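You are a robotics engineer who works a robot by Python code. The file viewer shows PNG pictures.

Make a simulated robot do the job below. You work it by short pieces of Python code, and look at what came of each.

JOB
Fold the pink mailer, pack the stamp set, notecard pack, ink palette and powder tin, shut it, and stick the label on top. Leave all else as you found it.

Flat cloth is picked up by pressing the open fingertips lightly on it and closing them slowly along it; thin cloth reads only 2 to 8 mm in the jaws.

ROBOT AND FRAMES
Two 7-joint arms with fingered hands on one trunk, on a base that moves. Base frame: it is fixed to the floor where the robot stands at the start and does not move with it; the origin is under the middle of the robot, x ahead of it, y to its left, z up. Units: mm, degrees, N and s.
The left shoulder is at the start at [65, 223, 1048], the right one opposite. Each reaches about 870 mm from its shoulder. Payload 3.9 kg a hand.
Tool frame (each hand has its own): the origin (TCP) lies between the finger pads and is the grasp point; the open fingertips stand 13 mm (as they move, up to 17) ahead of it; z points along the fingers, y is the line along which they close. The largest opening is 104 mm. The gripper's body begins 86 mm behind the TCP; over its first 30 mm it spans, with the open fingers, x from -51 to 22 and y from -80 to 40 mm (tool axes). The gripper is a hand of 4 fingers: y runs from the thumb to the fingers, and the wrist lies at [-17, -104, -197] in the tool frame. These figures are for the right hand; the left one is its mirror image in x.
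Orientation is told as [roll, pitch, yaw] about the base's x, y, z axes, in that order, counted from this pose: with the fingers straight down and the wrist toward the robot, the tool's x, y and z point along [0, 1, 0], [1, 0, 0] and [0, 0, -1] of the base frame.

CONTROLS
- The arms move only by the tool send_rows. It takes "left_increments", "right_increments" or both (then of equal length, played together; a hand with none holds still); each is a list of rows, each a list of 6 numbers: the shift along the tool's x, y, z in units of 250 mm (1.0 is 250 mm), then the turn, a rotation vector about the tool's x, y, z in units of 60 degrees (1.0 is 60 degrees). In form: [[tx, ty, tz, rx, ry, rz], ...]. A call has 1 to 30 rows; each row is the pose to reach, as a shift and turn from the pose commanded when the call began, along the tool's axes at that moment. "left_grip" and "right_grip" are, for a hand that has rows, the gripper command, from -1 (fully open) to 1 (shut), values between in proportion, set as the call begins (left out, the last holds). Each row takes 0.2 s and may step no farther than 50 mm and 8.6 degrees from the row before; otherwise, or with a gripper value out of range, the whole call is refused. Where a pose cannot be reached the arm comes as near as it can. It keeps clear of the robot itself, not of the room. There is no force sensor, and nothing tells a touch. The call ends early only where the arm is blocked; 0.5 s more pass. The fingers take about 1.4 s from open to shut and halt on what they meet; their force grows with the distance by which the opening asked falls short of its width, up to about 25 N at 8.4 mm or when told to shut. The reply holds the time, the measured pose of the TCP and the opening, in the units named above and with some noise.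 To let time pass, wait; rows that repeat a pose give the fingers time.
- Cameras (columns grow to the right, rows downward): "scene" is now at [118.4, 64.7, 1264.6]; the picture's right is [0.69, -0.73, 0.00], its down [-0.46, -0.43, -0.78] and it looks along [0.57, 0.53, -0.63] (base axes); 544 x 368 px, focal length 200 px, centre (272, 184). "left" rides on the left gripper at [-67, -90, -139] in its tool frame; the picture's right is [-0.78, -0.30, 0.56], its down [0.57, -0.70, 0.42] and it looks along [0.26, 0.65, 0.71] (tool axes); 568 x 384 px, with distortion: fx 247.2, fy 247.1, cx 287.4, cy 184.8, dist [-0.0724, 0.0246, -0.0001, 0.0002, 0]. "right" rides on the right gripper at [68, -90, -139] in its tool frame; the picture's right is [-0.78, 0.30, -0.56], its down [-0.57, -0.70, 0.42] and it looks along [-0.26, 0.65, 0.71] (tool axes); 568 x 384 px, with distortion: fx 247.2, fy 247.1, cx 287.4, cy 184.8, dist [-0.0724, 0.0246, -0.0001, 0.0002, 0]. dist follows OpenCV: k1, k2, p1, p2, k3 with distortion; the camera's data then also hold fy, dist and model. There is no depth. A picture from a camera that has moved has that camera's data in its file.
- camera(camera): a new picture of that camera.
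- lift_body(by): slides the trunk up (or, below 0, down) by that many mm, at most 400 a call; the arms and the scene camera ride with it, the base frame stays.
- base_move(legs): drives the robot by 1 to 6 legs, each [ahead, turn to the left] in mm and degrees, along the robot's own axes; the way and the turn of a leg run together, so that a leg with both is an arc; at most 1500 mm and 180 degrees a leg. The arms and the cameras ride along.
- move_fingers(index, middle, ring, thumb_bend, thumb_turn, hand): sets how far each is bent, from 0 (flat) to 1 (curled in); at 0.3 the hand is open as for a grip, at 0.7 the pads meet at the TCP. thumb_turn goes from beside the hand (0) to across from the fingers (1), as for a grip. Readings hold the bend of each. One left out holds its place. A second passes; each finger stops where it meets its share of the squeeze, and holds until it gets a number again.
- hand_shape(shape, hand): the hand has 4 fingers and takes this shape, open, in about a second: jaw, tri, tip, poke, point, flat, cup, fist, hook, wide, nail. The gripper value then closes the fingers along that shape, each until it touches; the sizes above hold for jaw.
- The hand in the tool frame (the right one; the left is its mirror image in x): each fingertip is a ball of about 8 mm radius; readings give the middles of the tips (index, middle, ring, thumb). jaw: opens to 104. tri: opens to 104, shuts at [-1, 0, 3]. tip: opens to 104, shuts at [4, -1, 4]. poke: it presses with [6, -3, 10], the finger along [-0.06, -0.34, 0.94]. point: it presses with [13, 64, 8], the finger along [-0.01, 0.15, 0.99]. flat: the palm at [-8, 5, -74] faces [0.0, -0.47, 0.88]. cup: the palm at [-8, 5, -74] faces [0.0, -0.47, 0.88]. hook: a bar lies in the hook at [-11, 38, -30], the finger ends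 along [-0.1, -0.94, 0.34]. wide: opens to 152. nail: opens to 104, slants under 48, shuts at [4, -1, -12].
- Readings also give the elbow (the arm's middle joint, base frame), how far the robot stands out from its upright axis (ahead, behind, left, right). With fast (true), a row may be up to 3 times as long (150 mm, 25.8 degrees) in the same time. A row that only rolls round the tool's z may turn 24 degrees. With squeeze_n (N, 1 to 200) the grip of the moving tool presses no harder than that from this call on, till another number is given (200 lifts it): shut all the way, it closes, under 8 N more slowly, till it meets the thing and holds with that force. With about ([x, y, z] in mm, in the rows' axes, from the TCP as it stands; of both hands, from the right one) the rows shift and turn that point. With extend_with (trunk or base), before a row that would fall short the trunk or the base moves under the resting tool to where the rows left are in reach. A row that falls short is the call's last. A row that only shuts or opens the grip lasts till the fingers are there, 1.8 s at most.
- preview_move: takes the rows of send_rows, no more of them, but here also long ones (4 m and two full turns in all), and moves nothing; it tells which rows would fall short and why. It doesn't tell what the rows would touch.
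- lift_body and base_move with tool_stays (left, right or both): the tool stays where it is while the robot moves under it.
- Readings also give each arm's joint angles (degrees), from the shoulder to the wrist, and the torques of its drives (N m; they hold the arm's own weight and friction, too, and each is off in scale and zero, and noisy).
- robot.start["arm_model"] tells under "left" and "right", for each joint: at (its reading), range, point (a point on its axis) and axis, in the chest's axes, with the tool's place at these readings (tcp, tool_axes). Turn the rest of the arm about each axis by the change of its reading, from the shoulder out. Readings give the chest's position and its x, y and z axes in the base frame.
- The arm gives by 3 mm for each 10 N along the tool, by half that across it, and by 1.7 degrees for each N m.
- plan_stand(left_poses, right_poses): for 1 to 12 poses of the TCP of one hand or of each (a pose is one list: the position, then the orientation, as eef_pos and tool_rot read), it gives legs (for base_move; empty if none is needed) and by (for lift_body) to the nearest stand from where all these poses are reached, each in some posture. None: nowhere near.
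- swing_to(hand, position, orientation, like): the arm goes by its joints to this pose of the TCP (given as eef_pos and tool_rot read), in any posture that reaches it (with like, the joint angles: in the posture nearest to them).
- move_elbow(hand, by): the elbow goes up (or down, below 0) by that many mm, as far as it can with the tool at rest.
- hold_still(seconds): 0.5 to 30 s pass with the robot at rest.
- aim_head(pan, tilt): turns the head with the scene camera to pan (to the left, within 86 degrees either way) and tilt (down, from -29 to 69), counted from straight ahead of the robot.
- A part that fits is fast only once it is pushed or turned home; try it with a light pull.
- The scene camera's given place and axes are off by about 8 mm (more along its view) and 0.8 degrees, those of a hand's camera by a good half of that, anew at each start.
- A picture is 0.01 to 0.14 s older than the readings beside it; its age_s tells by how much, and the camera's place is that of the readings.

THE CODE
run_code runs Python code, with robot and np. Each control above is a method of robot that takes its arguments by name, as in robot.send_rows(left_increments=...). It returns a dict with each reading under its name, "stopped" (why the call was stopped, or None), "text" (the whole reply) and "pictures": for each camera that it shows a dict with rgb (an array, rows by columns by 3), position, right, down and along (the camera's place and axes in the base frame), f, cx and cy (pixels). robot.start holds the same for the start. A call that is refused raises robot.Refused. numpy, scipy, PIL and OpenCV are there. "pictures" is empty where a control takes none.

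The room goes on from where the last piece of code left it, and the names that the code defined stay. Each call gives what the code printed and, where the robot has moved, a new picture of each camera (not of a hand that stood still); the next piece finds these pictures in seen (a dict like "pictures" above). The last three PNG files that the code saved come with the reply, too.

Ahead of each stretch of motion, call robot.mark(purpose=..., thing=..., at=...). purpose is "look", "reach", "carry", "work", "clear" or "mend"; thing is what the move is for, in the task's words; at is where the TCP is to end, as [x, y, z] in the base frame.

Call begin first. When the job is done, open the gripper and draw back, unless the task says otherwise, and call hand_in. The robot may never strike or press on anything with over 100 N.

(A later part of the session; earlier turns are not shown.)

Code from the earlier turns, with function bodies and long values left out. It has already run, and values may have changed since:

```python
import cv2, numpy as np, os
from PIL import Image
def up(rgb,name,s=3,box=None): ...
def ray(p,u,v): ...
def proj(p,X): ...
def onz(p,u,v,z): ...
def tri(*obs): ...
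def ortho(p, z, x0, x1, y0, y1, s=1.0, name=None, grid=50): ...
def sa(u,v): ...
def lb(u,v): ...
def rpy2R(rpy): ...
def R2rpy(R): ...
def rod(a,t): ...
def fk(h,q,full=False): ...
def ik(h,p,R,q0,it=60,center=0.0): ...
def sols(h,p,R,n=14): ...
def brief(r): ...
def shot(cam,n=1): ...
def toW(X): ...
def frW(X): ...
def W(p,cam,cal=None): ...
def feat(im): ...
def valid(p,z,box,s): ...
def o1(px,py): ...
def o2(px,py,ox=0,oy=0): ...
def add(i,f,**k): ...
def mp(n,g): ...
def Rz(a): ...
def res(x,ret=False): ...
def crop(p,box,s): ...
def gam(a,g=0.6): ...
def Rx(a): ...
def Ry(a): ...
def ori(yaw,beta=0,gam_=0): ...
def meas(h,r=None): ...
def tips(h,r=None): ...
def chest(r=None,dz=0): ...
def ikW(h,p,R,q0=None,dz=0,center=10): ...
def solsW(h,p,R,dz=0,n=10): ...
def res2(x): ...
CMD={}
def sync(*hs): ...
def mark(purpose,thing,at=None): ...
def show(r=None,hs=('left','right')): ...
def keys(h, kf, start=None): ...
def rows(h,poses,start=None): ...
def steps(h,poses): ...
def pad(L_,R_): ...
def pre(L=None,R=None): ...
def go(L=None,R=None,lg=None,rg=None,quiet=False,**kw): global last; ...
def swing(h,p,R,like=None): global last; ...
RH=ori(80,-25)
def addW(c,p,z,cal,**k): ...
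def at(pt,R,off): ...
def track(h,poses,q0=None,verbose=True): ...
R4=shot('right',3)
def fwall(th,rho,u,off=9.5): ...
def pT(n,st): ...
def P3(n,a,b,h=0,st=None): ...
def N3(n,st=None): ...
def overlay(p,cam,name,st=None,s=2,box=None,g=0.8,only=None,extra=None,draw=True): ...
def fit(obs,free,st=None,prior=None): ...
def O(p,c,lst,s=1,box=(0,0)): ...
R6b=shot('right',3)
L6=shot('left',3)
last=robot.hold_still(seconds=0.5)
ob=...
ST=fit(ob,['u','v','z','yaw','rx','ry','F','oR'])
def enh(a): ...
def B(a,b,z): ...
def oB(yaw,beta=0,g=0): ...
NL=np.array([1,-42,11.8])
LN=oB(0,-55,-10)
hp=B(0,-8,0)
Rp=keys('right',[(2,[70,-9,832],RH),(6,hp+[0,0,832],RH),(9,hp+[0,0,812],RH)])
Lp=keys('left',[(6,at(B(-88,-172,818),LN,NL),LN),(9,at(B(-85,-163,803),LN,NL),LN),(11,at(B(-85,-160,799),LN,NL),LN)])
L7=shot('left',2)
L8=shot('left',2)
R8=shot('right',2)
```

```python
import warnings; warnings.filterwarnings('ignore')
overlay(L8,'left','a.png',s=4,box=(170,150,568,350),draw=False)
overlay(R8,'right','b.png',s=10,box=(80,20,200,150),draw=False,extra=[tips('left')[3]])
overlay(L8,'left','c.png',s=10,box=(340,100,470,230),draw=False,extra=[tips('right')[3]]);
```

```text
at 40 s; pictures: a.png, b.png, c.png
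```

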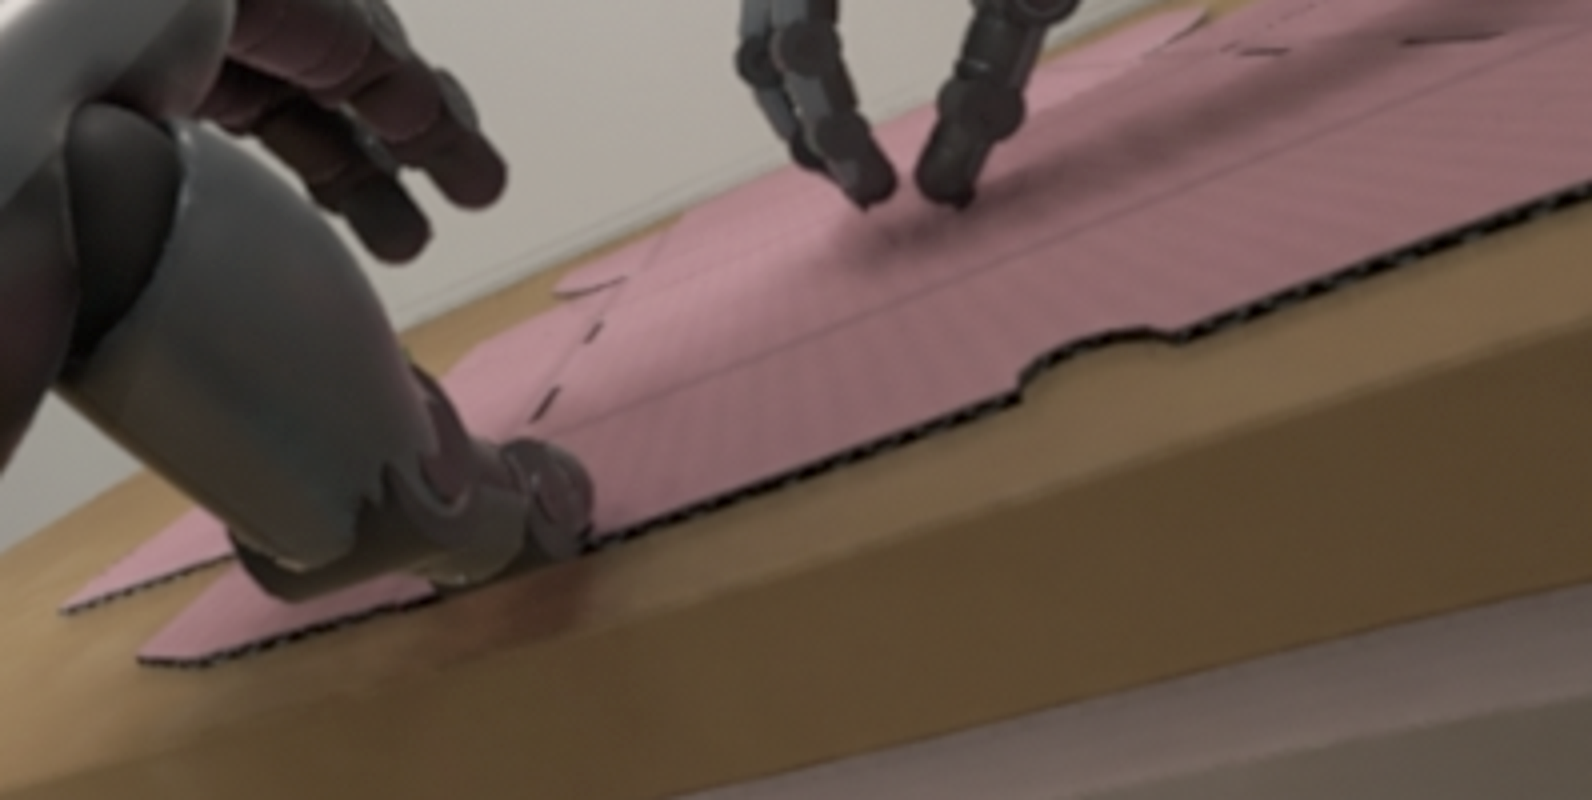

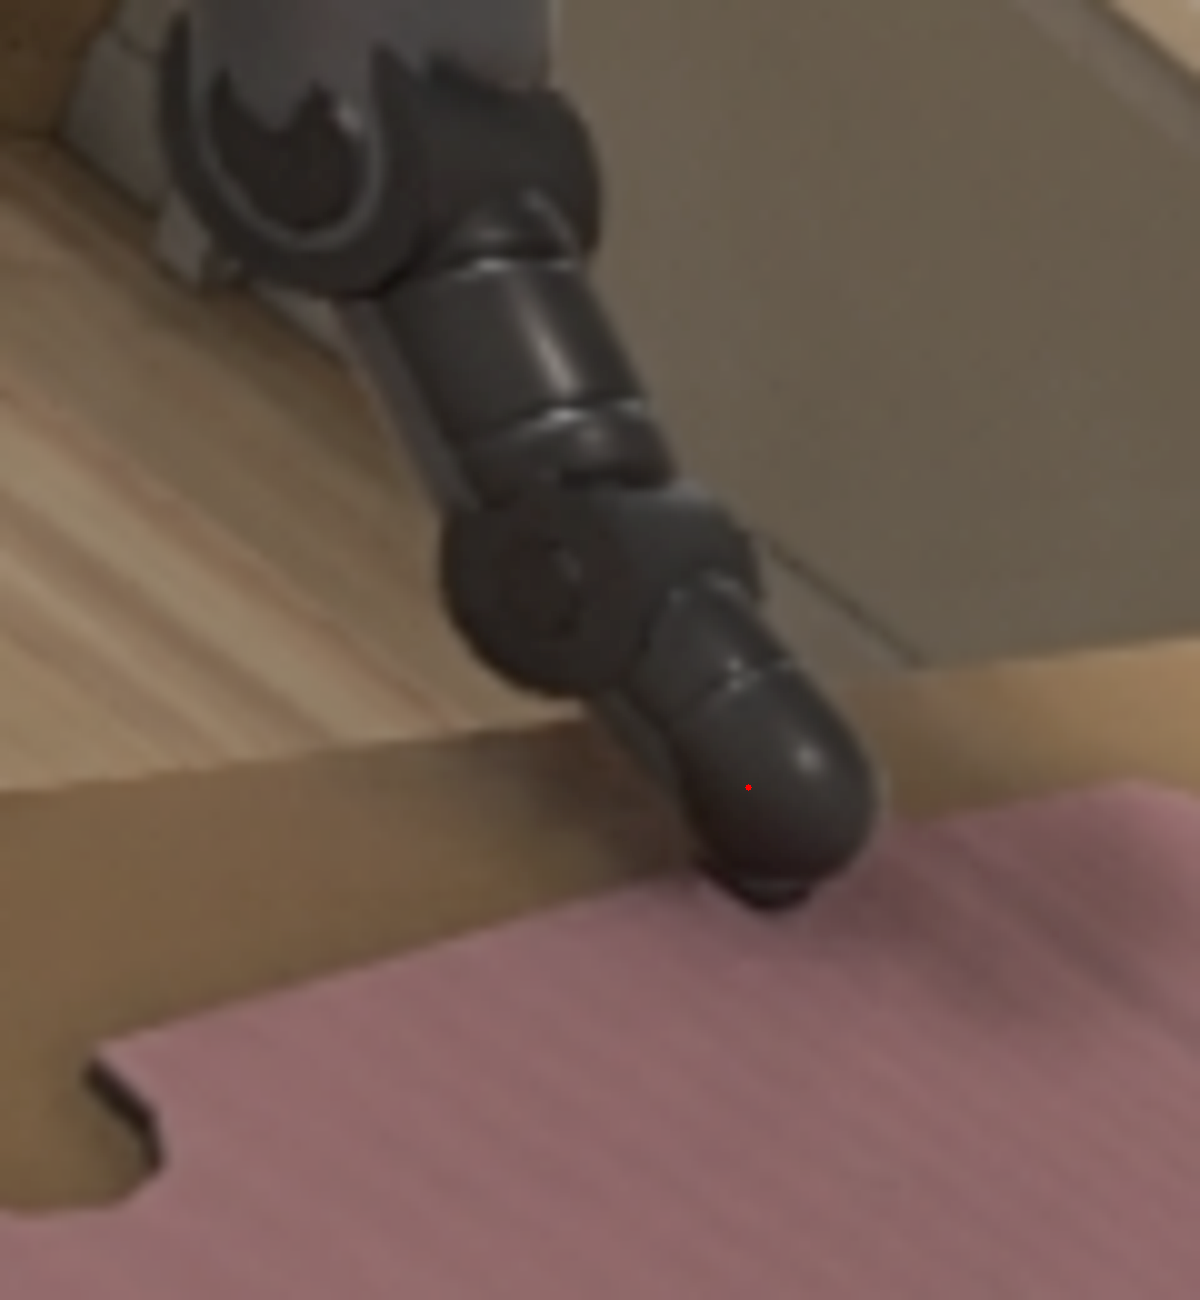

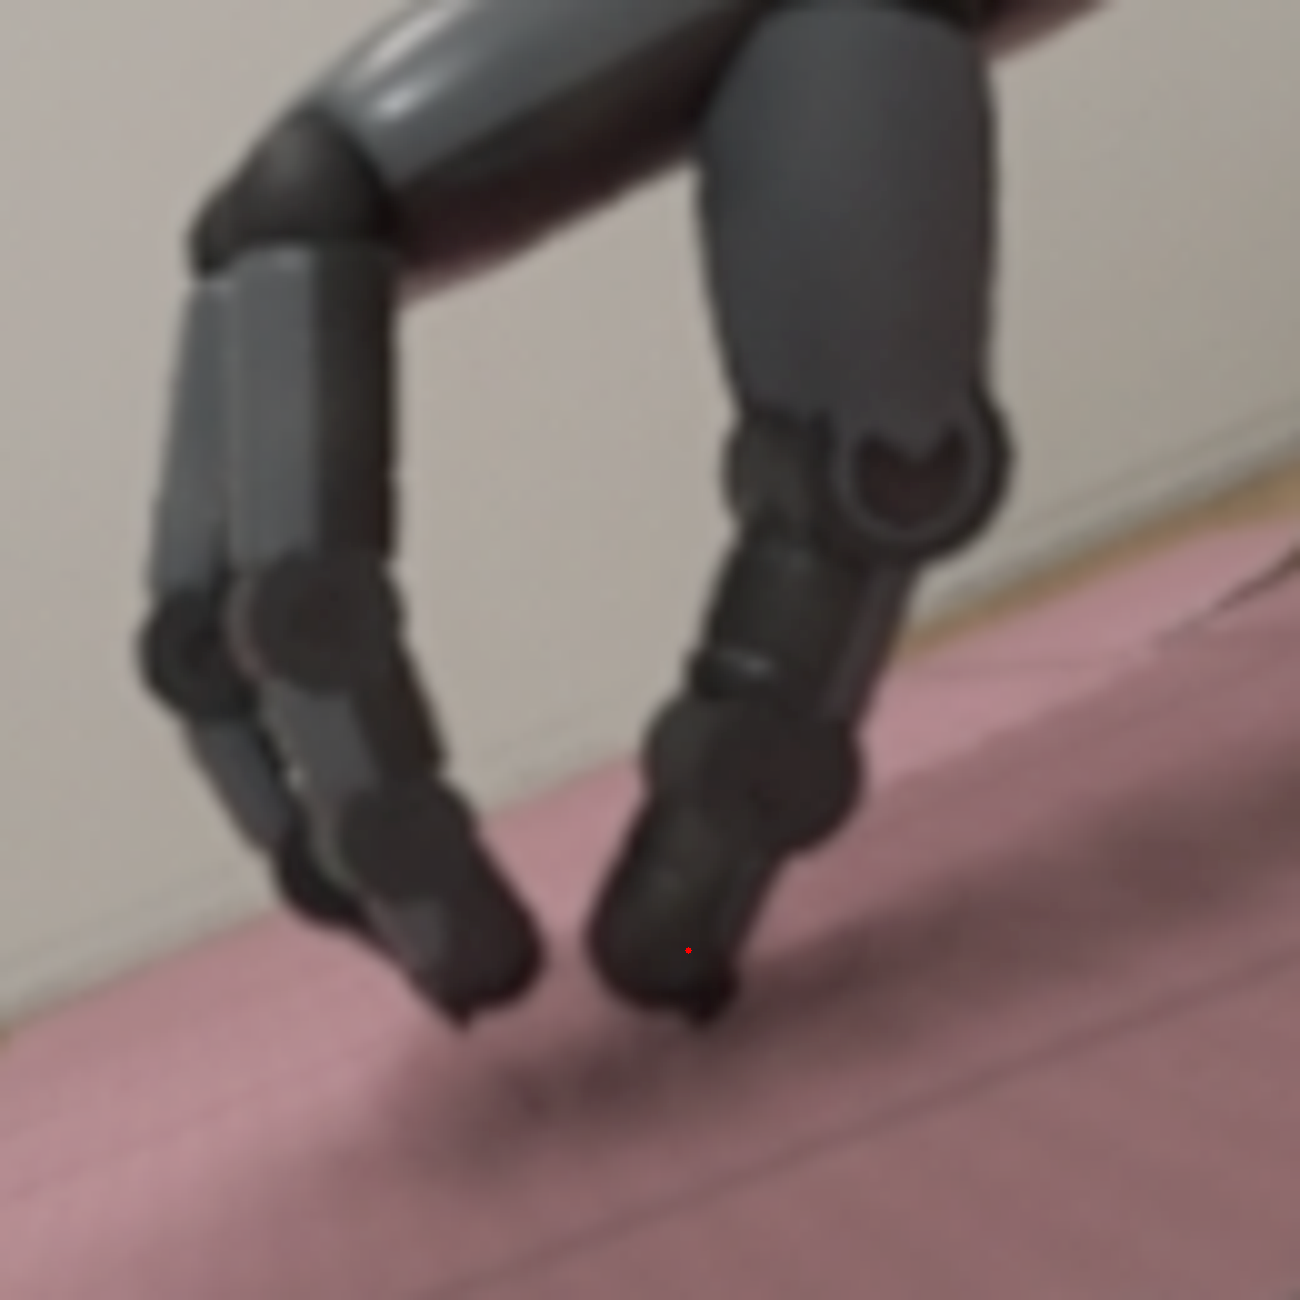

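```python
obL=O(L8,'left',[('iL',(-272.5,-73.3),(57,607)),('eFL',(-193,-135),(135,655)),('F',(-11,-151.3),(1020,388)),('F',(11,-151.3),(1176,332)),('B',(-115,-58),(532,419)),('B',(-115,-26),(557,387)),('B',(-115,26),(587,342)),('B',(-115,58),(601,321)),('B',(115,-58),(1502,35)),('B',(115,-26),(1402,43)),('B',(115,26),(1287,50)),('B',(115,58),(1240,53))],4,(170,150))
sL=fit(obL,['u','v','z','yaw','rx','ry'])
sL=fit(obL,['u','v','z','yaw'])
obR=O(R8,'right',[('F',(-11,-151.3),(357,503)),('F',(11,-151.3),(234,536)),('B',(-115,-58),(976,634)),('B',(-115,-26),(1071,704)),('iL',(-272.5,-73.3),(1022,476))],4,(0,0))
sR=fit(obR,['u','v','z'])
print(tips('left')[3],tri((W(R8,'right'),80+77.3,20+79),(W(L8,'left'),250+420/7-.5,215+405/7-.5)))
print('nail',tri((W(R8,'right'),80+77,20+90.5),(W(L8,'left'),250+462/7-.5,215+490/7-.5)))
q=W(L8,'left'); print(proj(q,tips('left')[3]),250+420/7-.5,215+405/7-.5)
```

```text
{'u': (-1.1, 0.3), 'v': (30.0, 0.6), 'z': (804.0, 0.4), 'yaw': (-10.3, 0.1), 'rx': (0.4, 0.2), 'ry': (0.4, 0.1)} res [-0.0, 0.5, -0.0, 0.2, 0.2, -0.2, -0.4, -0.2, 0.4, 0.4, -0.0, -0.5, -0.2, -0.3, -0.2, -0.4, -0.1, 0.6, 0.2, 0.0, 0.8, -0.0, -0.3, -0.0]
{'u': (-1.2, 0.3), 'v': (29.7, 0.6), 'z': (803.6, 0.3), 'yaw': (-10.4, 0.2)} res [0.4, 1.8, 0.0, 1.0, -0.3, -0.9, -1.0, -1.1, 0.5, 1.1, 0.2, 0.3, 0.1, 0.6, 0.2, 0.5, -0.2, -0.2, 0.3, -0.4, 0.9, -0.2, -0.1, -0.0]
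{'u': (0.8, 1.1), 'v': (28.5, 0.4), 'z': (803.8, 0.8)} res [-0.0, -0.4, -0.0, 0.4, -0.1, -0.3, -0.3, -0.1, 0.7, 0.5]
[-110.9  -105.75  811.44] (array([-110. , -103.3,  812.5]), [0.3, 0.3])
nail (array([-110.5,  -99.3,  802.4]), [0.5, 0.5])
[308.49 275.29] 309.5 272.35714285714283
at 40 s; pictures: none, as the robot has not moved
```

```python
mark('mend','pink mailer (thumbnail under the front wall)',at(B(-85,-147,794),LN,NL))
go(keys('left',[(2,at(B(-85,-158,799.5),LN,NL),LN),(4,at(B(-85,-158,794),LN,NL),LN)])); print(tips('left')[3],last['left_fingertips'][3])
L7=shot('left',2); overlay(L7,'left','a.png',s=7,box=(250,215,390,335),draw=False)
go(keys('left',[(2,at(B(-85,-152,794),LN,NL),LN),(4,at(B(-85,-147,794),LN,NL),LN)])); print(tips('left')[3],last['left_fingertips'][3])
L8=shot('left',2); overlay(L8,'left','b.png',s=7,box=(250,215,390,335),draw=False)
R8=shot('right',2); overlay(R8,'right','c.png',s=10,box=(80,20,200,150),draw=False);
```

```text
t 41.7 stopped: None
  left [-117.   -98.6  835.2] err [-2.1 -1.1  0.5] [ 0.1 -0.  -0.5] w 49.1 q [-39, -2, -3, 97, 148, -36, -142] tq [-0.92, 0.04, -0.76, 4.22, 0.99, -0.8, 0.02]
[-115.4  -115.33  807.69] [0.0, -32.1, 2.8]
t 43.0 stopped: None
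  left [-115.   -89.4  837.3] err [-2.1 -2.6  2.6] [-0.4  0.  -0.3] w 50.9 q [-38, -1, -4, 98, 147, -35, -141] tq [0.65, -1.12, -0.7, 3.57, 0.59, 0.08, -0.18]
[-113.58 -107.12  808.68] [0.3, -33.6, 2.8]
at 43 s; pictures: scene, left, a.png, b.png, c.png
```

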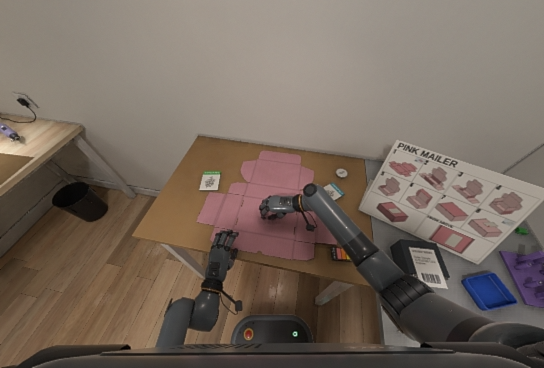

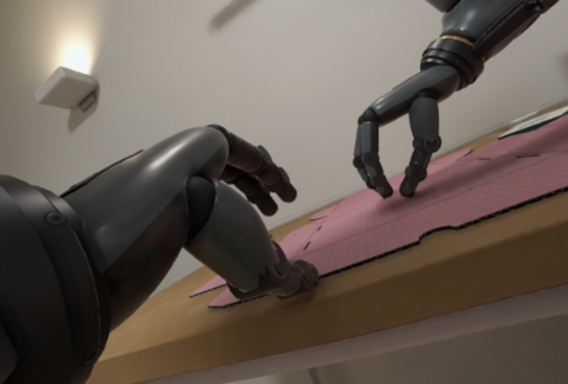

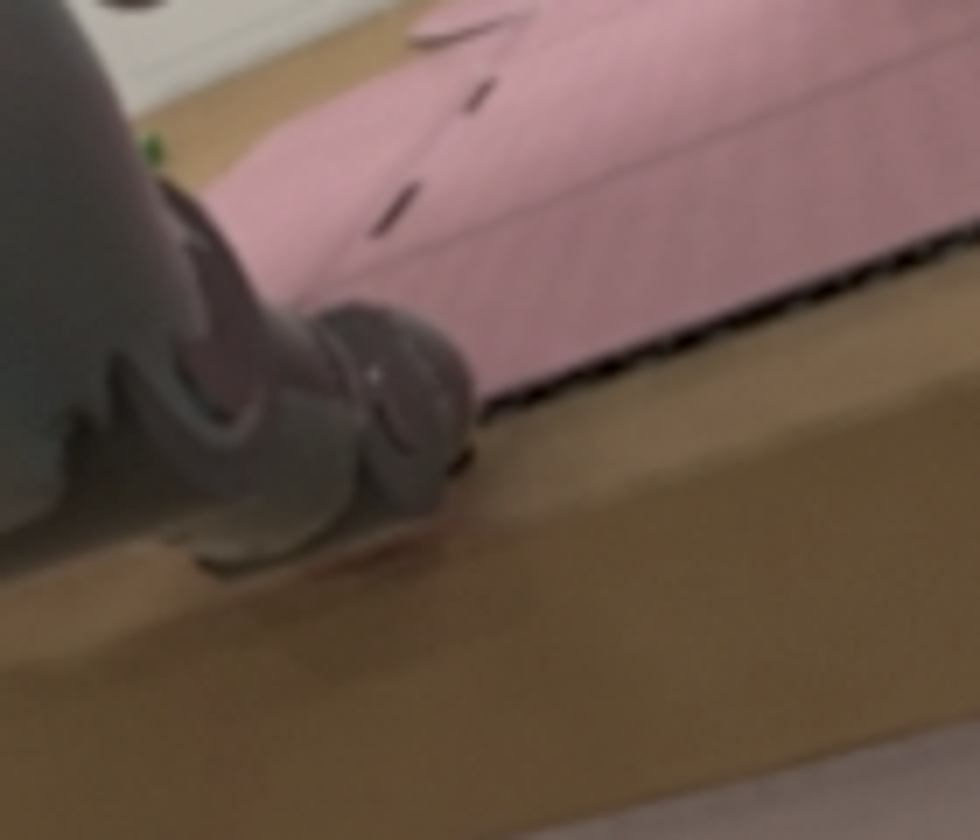

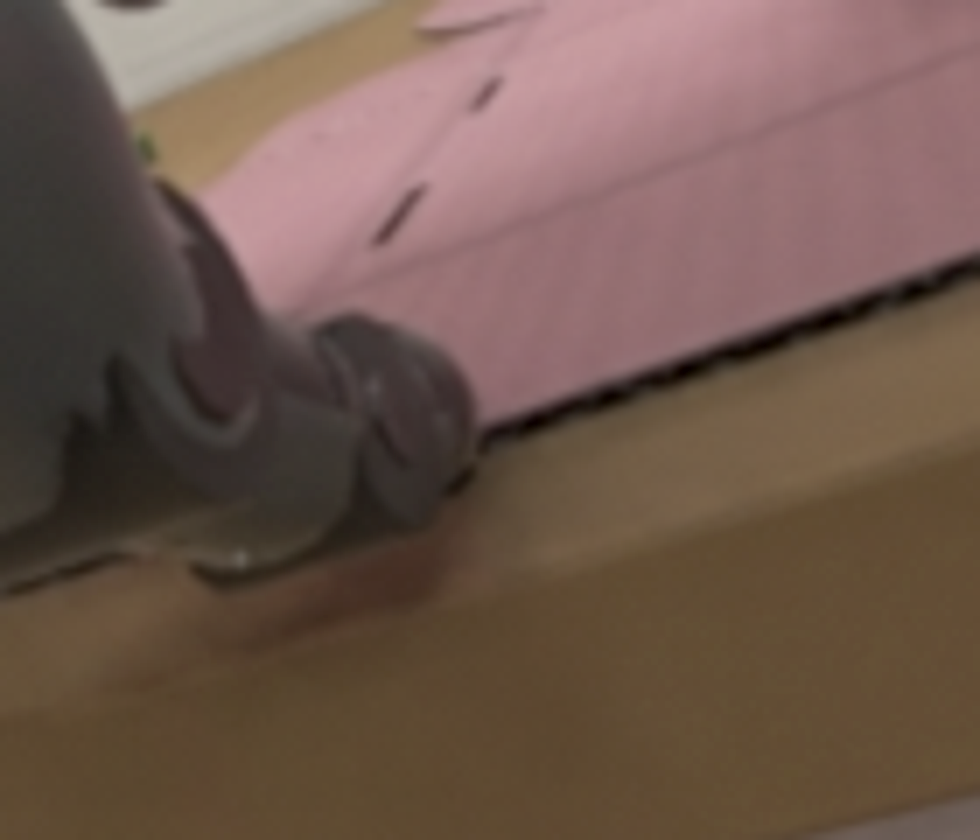

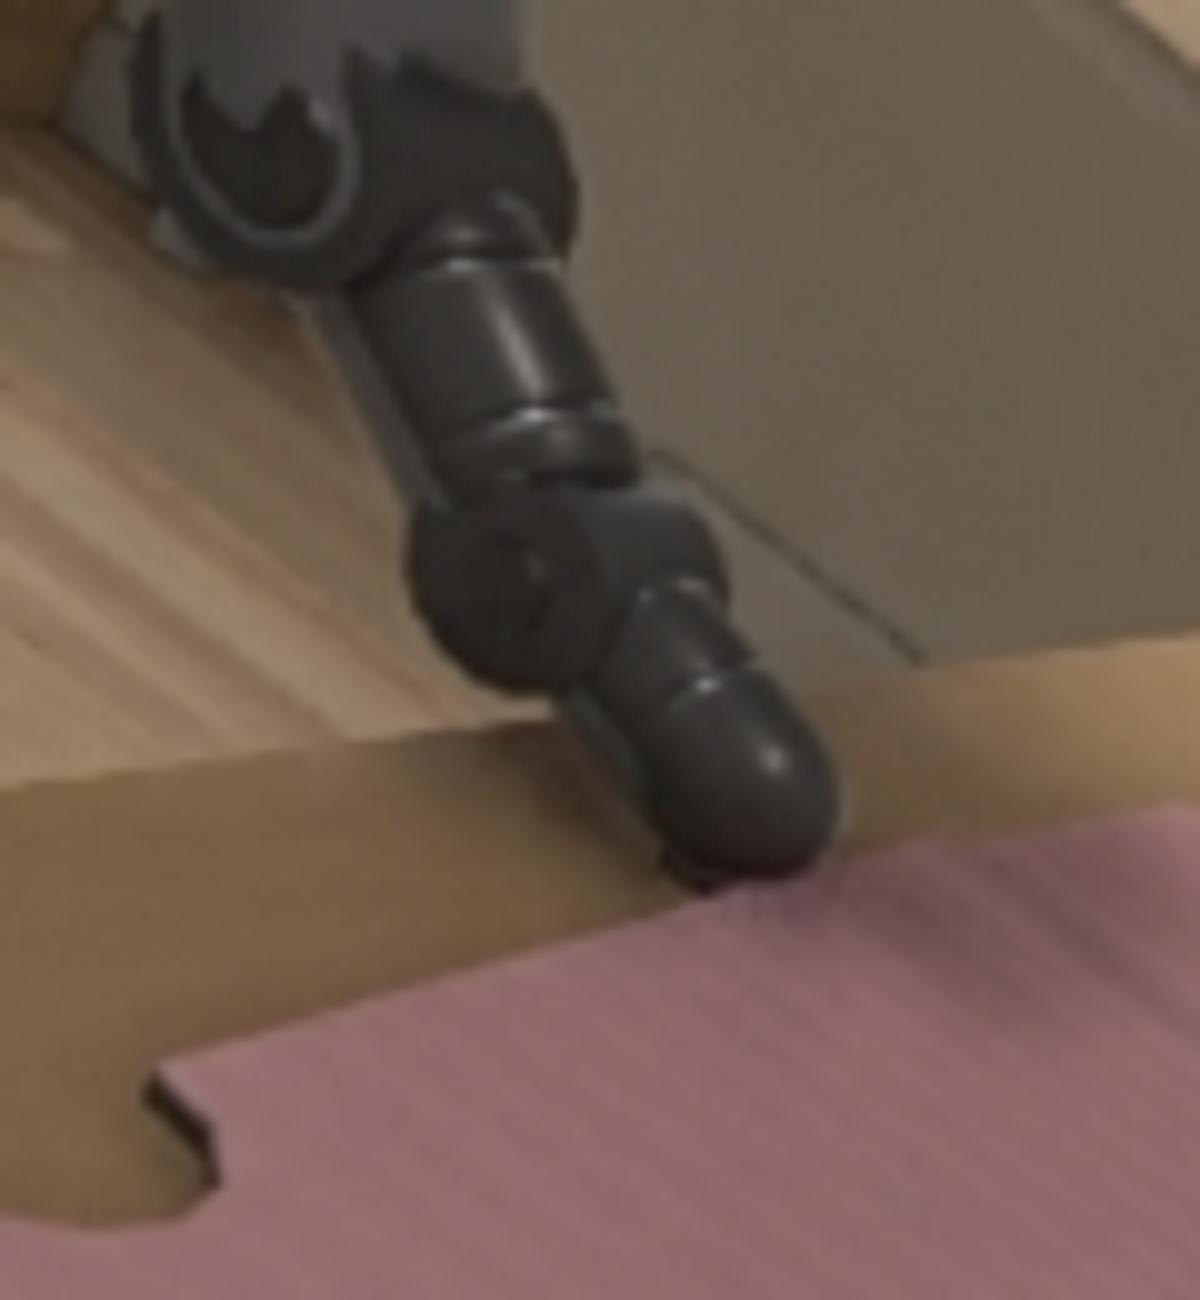

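```python
def wrench(h,tau,tau0,q=None):
    c,A=chest(); q=last[h+'_joint angles'] if q is None else q
    pp,RR,pts,axs=fk(h,q,True); J=np.cross(axs,pp-pts)/1000
    w=np.array([1,1,1,1,3,3,3.]); d=np.array(tau)-np.array(tau0)
    F=np.linalg.lstsq(J*w[:,None],d*w,rcond=None)[0]; return (A@F).round(1),(J@F-d).round(1)
print(wrench('left',last['left_joint torques'],[-0.8,-0.3,-0.53,4.6,1.33,-1.3,0]))
def arcF(th,rho,a,z0=794): t=np.radians(th); return B(a,-79-rho*np.cos(t),z0+1+rho*np.sin(t))
Lp=keys('left',[(i+1,at(arcF(th,67.5,-85),LN,NL),LN) for i,th in enumerate((3,7,12,17,22,27))])
mark('work','pink mailer (fold up the front wall)',Lp[-1][0])
go(Lp); print(wrench('left',last['left_joint torques'],[-0.8,-0.3,-0.53,4.6,1.33,-1.3,0]))
```

```text
(array([ 2.2,  8.5, -7.8]), array([ 0.2,  0.3, -0.1, -0.7,  0.2, -0. ,  0. ]))
t 44.7 stopped: None
  left [-112.3  -79.1  866.7] err [-0.9 -0.1  0.3] [ 0.   0.1 -0.3] w 51.1 q [-39, 1, -6, 104, 149, -30, -141] tq [-0.68, -1.07, -0.8, 5.25, 1.26, -1.41, -0.01]
(array([0.7, 0.5, 0.3]), array([ 0.3,  0.6, -0.1, -0.4,  0.1, -0. ,  0. ]))
at 45 s; pictures: scene, left
```

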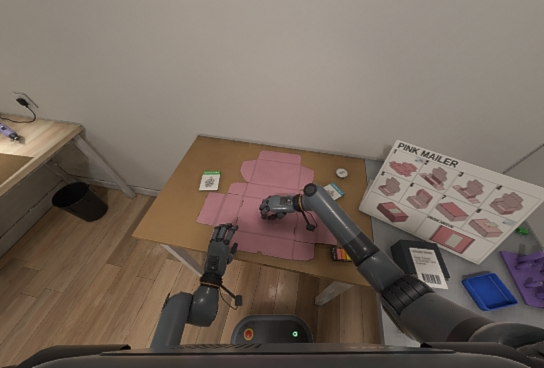

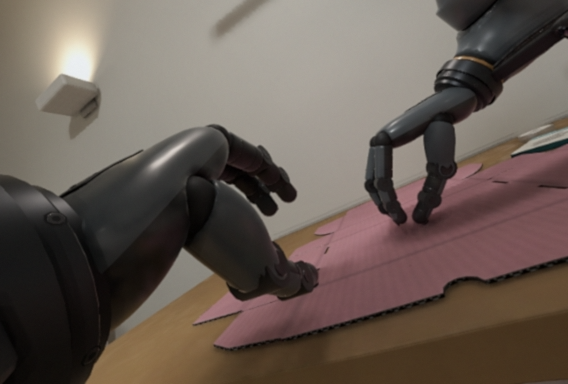

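```python
L9=shot('left',3); R9=shot('right',3)
overlay(L9,'left','a.png',s=4,box=(170,140,568,384),draw=False)
overlay(R9,'right','b.png',s=4,box=(0,30,340,384),draw=False);
```

```text
at 45 s; pictures: a.png, b.png
```

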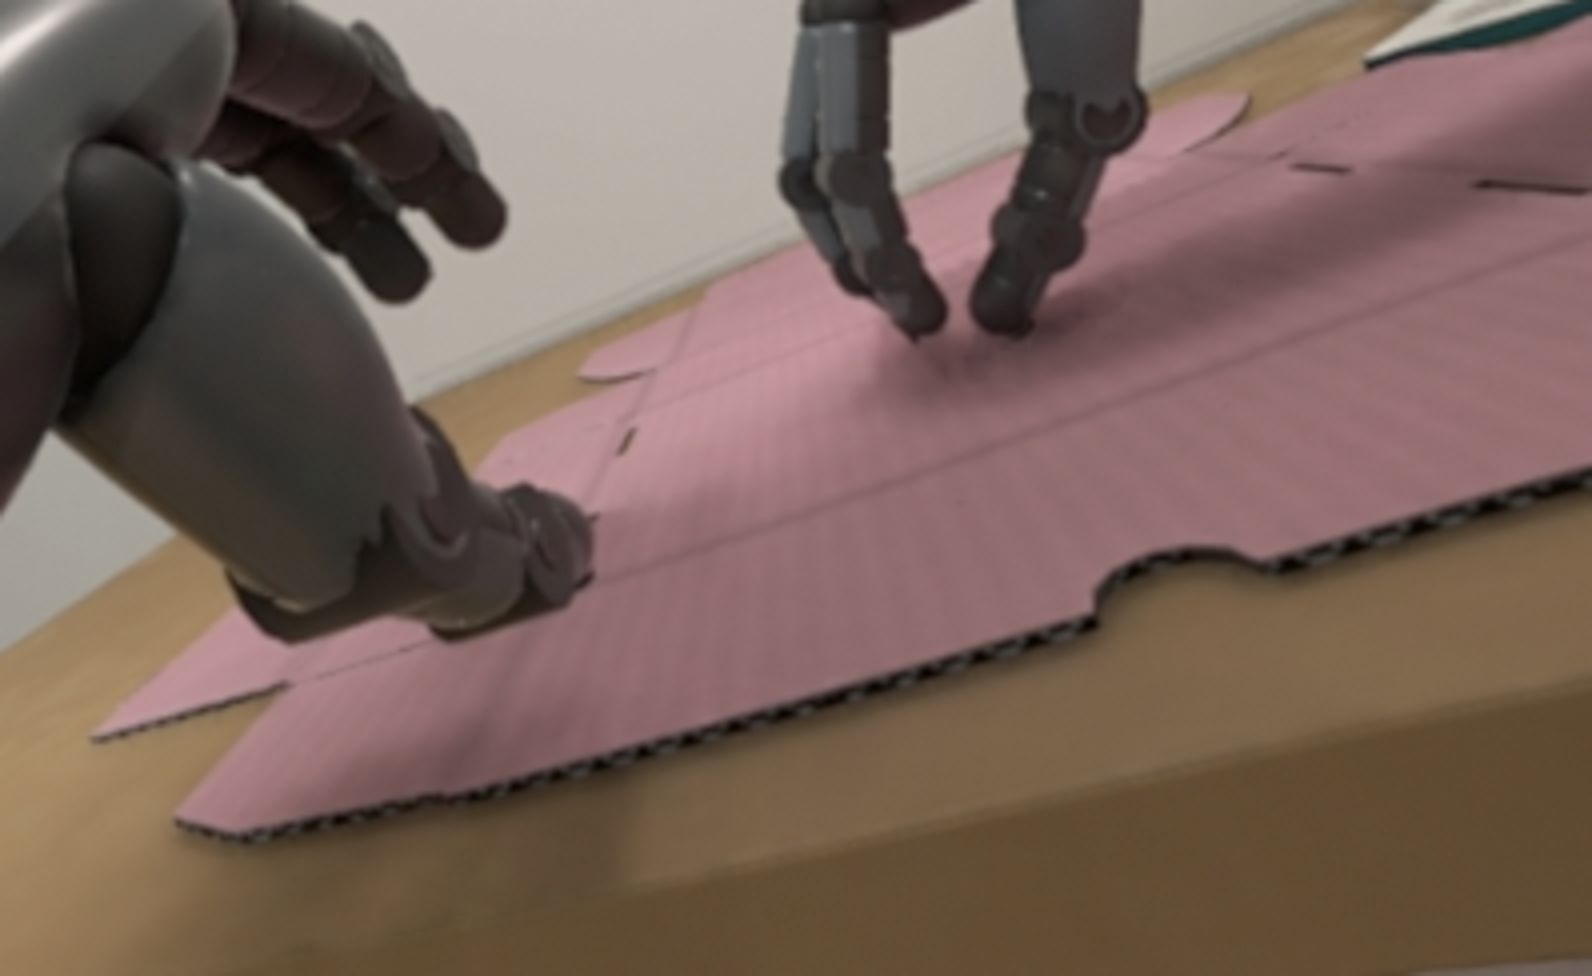

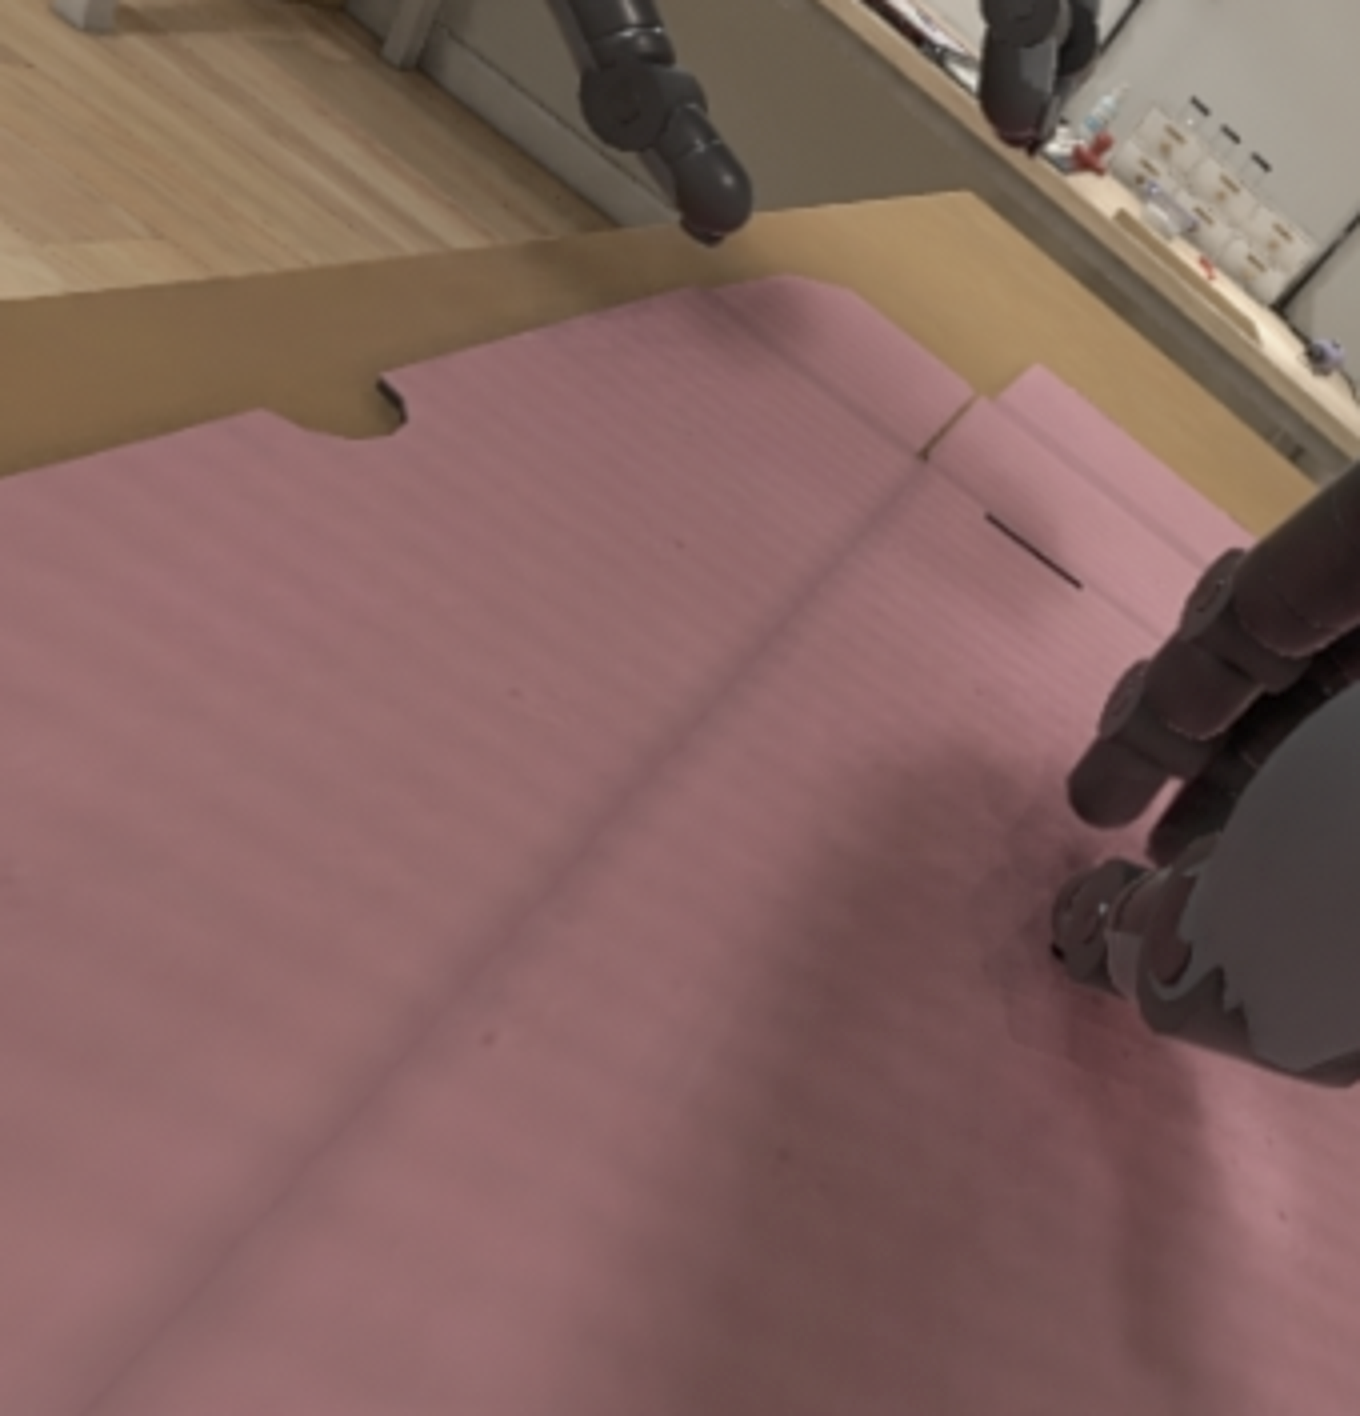

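```python
ob=O(L9,'left',[('iL',(-272.5,-73.3),(88,736)),('eFL',(-193,-135),(173,817)),('F',(-11,-151.3),(1095,612)),('F',(11,-151.3),(1272,560)),('B',(-115,26),(620,454)),('B',(-115,58),(634,429)),('B',(115,-26),(1473,184)),('B',(115,26),(1350,170)),('B',(115,58),(1292,166))],4,(170,140))
ob+=O(R9,'right',[('F',(-11,-151.3),(383,374)),('F',(11,-151.3),(259,408)),('B',(-115,-58),(987,514)),('B',(-115,-26),(1080,587)),('iL',(-272.5,-73.3),(1037,364)),('B',(-119,-80.5),(924,457))],4,(0,30))
ST=fit(ob,['u','v','z','yaw','F']); ST.update(F=0,z=803)
# table edge
e1=onz(W(R9,'right'),0,30+299/4,800); e2=onz(W(R9,'right'),968/4,30+190/4,800); print(e1,e2,np.degrees(np.arctan2(*(e1-e2)[[1,0]])))
e3=onz(W(L9,'left'),170+400/4,140+935/4,800); e4=onz(W(L9,'left'),567,140+672/4,800); print(e3,e4)
TE=np.array([0,-150.,0]); TY=-12.9
def toT(p): return Rz(-TY)@(np.array(p,float)-TE)
def frT(x_,y_,z=0): return Rz(TY)@np.array([x_,y_,z],float)+TE
print([toT(e).round(1) for e in(e1,e2,e3,e4)],toT([ST['u'],ST['v'],0]))
ST0=dict(ST); c=frT(-85,55); ST1=dict(ST,u=c[0],v=c[1],yaw=TY)
TH0=np.array([0,-60.3,0.9])
def tryL(st,dz):
    out=[]
    for th,yaw,roll in((11,-45,0),(30,-55,5),(60,-75,25),(90,-88,42),(108,-90,52)):
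        s_=dict(st,K=th); p=P3('D',-135,205,-12,s_); R=Rz(TY)@Rx(roll)@ori(yaw,-55)
        if th==11: p[2]=830
        q,e=ikW('left',at(p,R,TH0),R,q0=out[-1] if out else [10,20,-20,60,90,-30,-90],dz=dz); out.append(q); print(dz,th,p.round(),q.round(),round(e,1))
tryL(ST1,0); tryL(ST1,-80)
for dz in(0,-80): print(ikW('right',frT(-100,35,812),ori(TY+30,0),dz=dz))
```

```text
{'u': (0.7, 0.4), 'v': (30.5, 0.4), 'z': (804.2, 0.5), 'yaw': (-11.3, 0.2), 'F': (0.6, 0.5)} res [-0.8, 1.9, -1.8, 2.5, 1.4, -0.3, -0.7, -0.3, 0.1, 0.8, -0.2, -0.0, 3.5, -1.6, 1.7, -0.8, 1.6, -1.0, 2.0, 0.6, 4.1, 0.7, 0.1, -0.2, -0.0, -0.9, -0.3, -0.8, -0.1, 0.1]
[ -18.71 -151.04  800.  ] [-524.03  -35.8   800.  ] -12.846652596406154
[-149.95 -118.42  800.  ] [  -8.34 -149.55  800.  ]
[array([-18. ,  -5.2, 800. ]), array([-536.3,   -5.7,  800. ]), array([-153.2,   -2.7,  800. ]), array([ -8.2,  -1.4, 800. ])] [-39.58 176.14   0.  ]
0 11 [-156.  152.  830.] [  42.   13.   32.   21.   91.  -77. -118.] 0.6
0 30 [-159.  141.  855.] [  43.   15.   32.   21.   89.  -87. -119.] 1.8
0 60 [-168.  100.  905.] [  32.   21.    8.   43.  112. -103. -124.] 0.0
0 90 [-182.   40.  928.] [  18.   31.   -3.   68.  123. -105. -135.] 0.0
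0 108 [-191.    2.  925.] [   8.   33.   -3.   78.  124. -105. -145.] 0.0
-80 11 [-156.  152.  830.] [ 23.  14.  11.  65. 102. -66. -92.] 0.0
-80 30 [-159.  141.  855.] [ 26.  15.  13.  63. 104. -78. -94.] 0.0
-80 60 [-168.  100.  905.] [  24.   24.    7.   67.  119.  -96. -109.] 0.0
-80 90 [-182.   40.  928.] [  14.   33.    2.   83.  128. -102. -122.] 0.0
-80 108 [-191.    2.  925.] [   5.   36.    3.   92.  129. -103. -133.] 0.0
(array([  1.68,   3.63, -61.64,  87.56, -25.48, -59.95,  52.63]), np.float64(9.738500202891056e-05))
(array([  2.45,   3.68, -61.43, 101.09, -22.33, -72.63,  46.54]), np.float64(0.00014855697912820619))
at 45 s; pictures: none, as the robot has not moved
```

```python
TE=TE+Rz(TY)@[0,-3,0]
RD=oB(30,-1); pD=B(-15,-20,811)
mark('mend','pink mailer (four-pad hold to draw it to the table edge)',pD)
go(R=[(CMD['right'][0]+[0,0,14],RH),(CMD['right'][0]+[0,0,24],RH)],quiet=True)
last=robot.lift_body(by=-70,tool_stays='both'); show()
LW=Rz(TY)@ori(-45,-52)
Lp=keys('left',[(5,[-190,-95,900],Rz(TY)@ori(-15,-52,-6)),(13,[-300,30,915],LW)])
Rp=keys('right',[(3,CMD['right'][0]+[-5,-4,22],ori(62,-17)),(9,pD+[0,0,25],RD),(13,pD,RD)])
pre(Lp,Rp);
```

```text
t 47.1 stopped: None
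  left [-113.5  -78.2  866.4] err [-2.1  0.9  0. ] [ 0.   0.1 -0.4] w 51.1 q [-44, 7, -10, 120, 149, -18, -137] tq [-1.13, -0.38, -0.08, 5.3, 1.37, -1.51, 0.01]
  right [ -0.3  19.1 836.7] err [-0.1  0.4  0.7] [-0.  -0.1  0.1] w 5.2 q [15, 18, -26, 94, 74, -61, -60] tq [13.23, -0.89, 4.54, 11.15, 0.23, 0.4, -0.01]
steps {'left': (np.float64(29.1), np.float64(3.8)), 'right': (np.float64(10.8), np.float64(7.7))} 13
every row is in reach
left fingertips at the last pose, as now bent (base frame): [[457.0, 357.0, 938.0], [440.0, 368.0, 938.0], [421.0, 378.0, 942.0], [425.0, 327.0, 885.0]]
right fingertips at the last pose, as now bent (base frame): [[687.0, 447.0, 807.0], [701.0, 460.0, 807.0], [714.0, 474.0, 810.0], [708.0, 437.0, 808.0]]
at 47 s; pictures: scene, right
```

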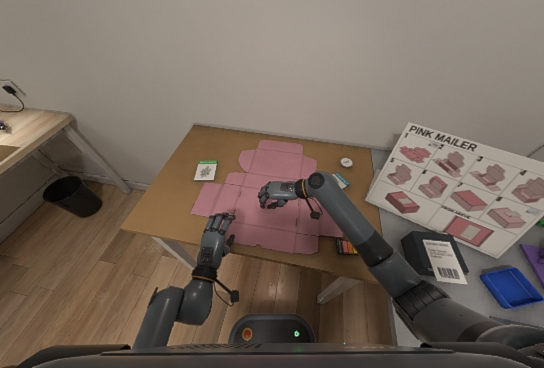

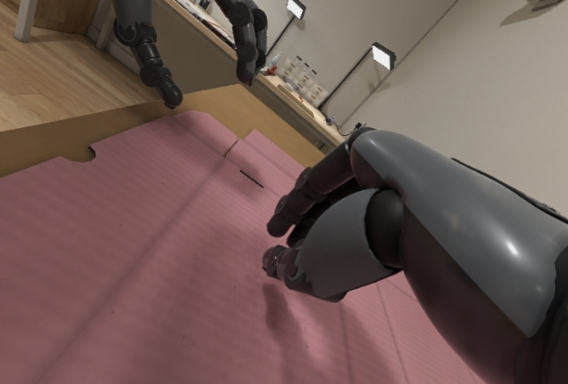

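```python
go(Lp,Rp,lg=-1,rg=-1); print(tips('right'))
d=lambda x_,y_: Rz(TY)@np.array([x_,y_,0.])
c0=toT([ST['u'],ST['v'],0]); print(c0)
ST1=dict(ST,u=frT(-85,55)[0],v=frT(-85,55)[1],yaw=TY)
pE=Rz(TY)@np.array([-15,-20,0.])+frT(-85,55,811); RE=ori(TY+30,-1)
Rp=keys('right',[(4,pD+d(-34,-12),RD),(9,pD+d(-45,-70),RE),(13,pE,RE)])
mark('work','pink mailer (draw it over the table edge)',pE)
go(R=Rp); print(tips('right'))
ST=dict(ST1); S10=shot('scene',2); R10=shot('right',2); L10=shot('left',2)
overlay(S10,'scene','a.png',s=5,box=(150,130,400,300)); overlay(R10,'right','b.png'); overlay(L10,'left','c.png');
```

```text
t 50.2 stopped: None
  left [-298.9   27.6  915. ] err [ 1.1 -2.4  0. ] [ 0.1 -0.3 -0.2] w 93.4 q [-4, 48, 4, 83, 140, -66, -95] tq [5.19, 12.14, 8.14, 3.52, 1.41, -0.09, 0.1]
  right [-18.6  14.3 812.8] err [-0.8  0.5  1.8] [ 0.4  0.  -0.1] w 103.3 q [14, 13, -52, 97, -5, -64, 41] tq [9.65, -4.94, 2.39, 8.65, -0.51, 0.32, 0.0]
[[-48.94  66.43 811.52]
 [-27.53  74.6  810.78]
 [ -4.85  82.46 814.13]
 [  0.89 -42.15 810.14]]
[-39.58 179.14   0.  ]
t 53.2 stopped: None
  right [-90.4 -93.2 812.2] err [-0.1  3.3  1.2] [1.  0.3 0. ] w 97.4 q [14, 13, -71, 102, -17, -73, 62] tq [5.13, -6.09, 1.0, 8.73, 0.02, 0.08, 0.01]
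[[-119.32  -40.32  811.56]
 [ -98.51  -31.79  810.73]
 [ -74.82  -25.46  814.1 ]
 [ -72.83 -151.66  809.27]]
at 54 s; pictures: scene, right, left, a.png, b.png, c.png
```

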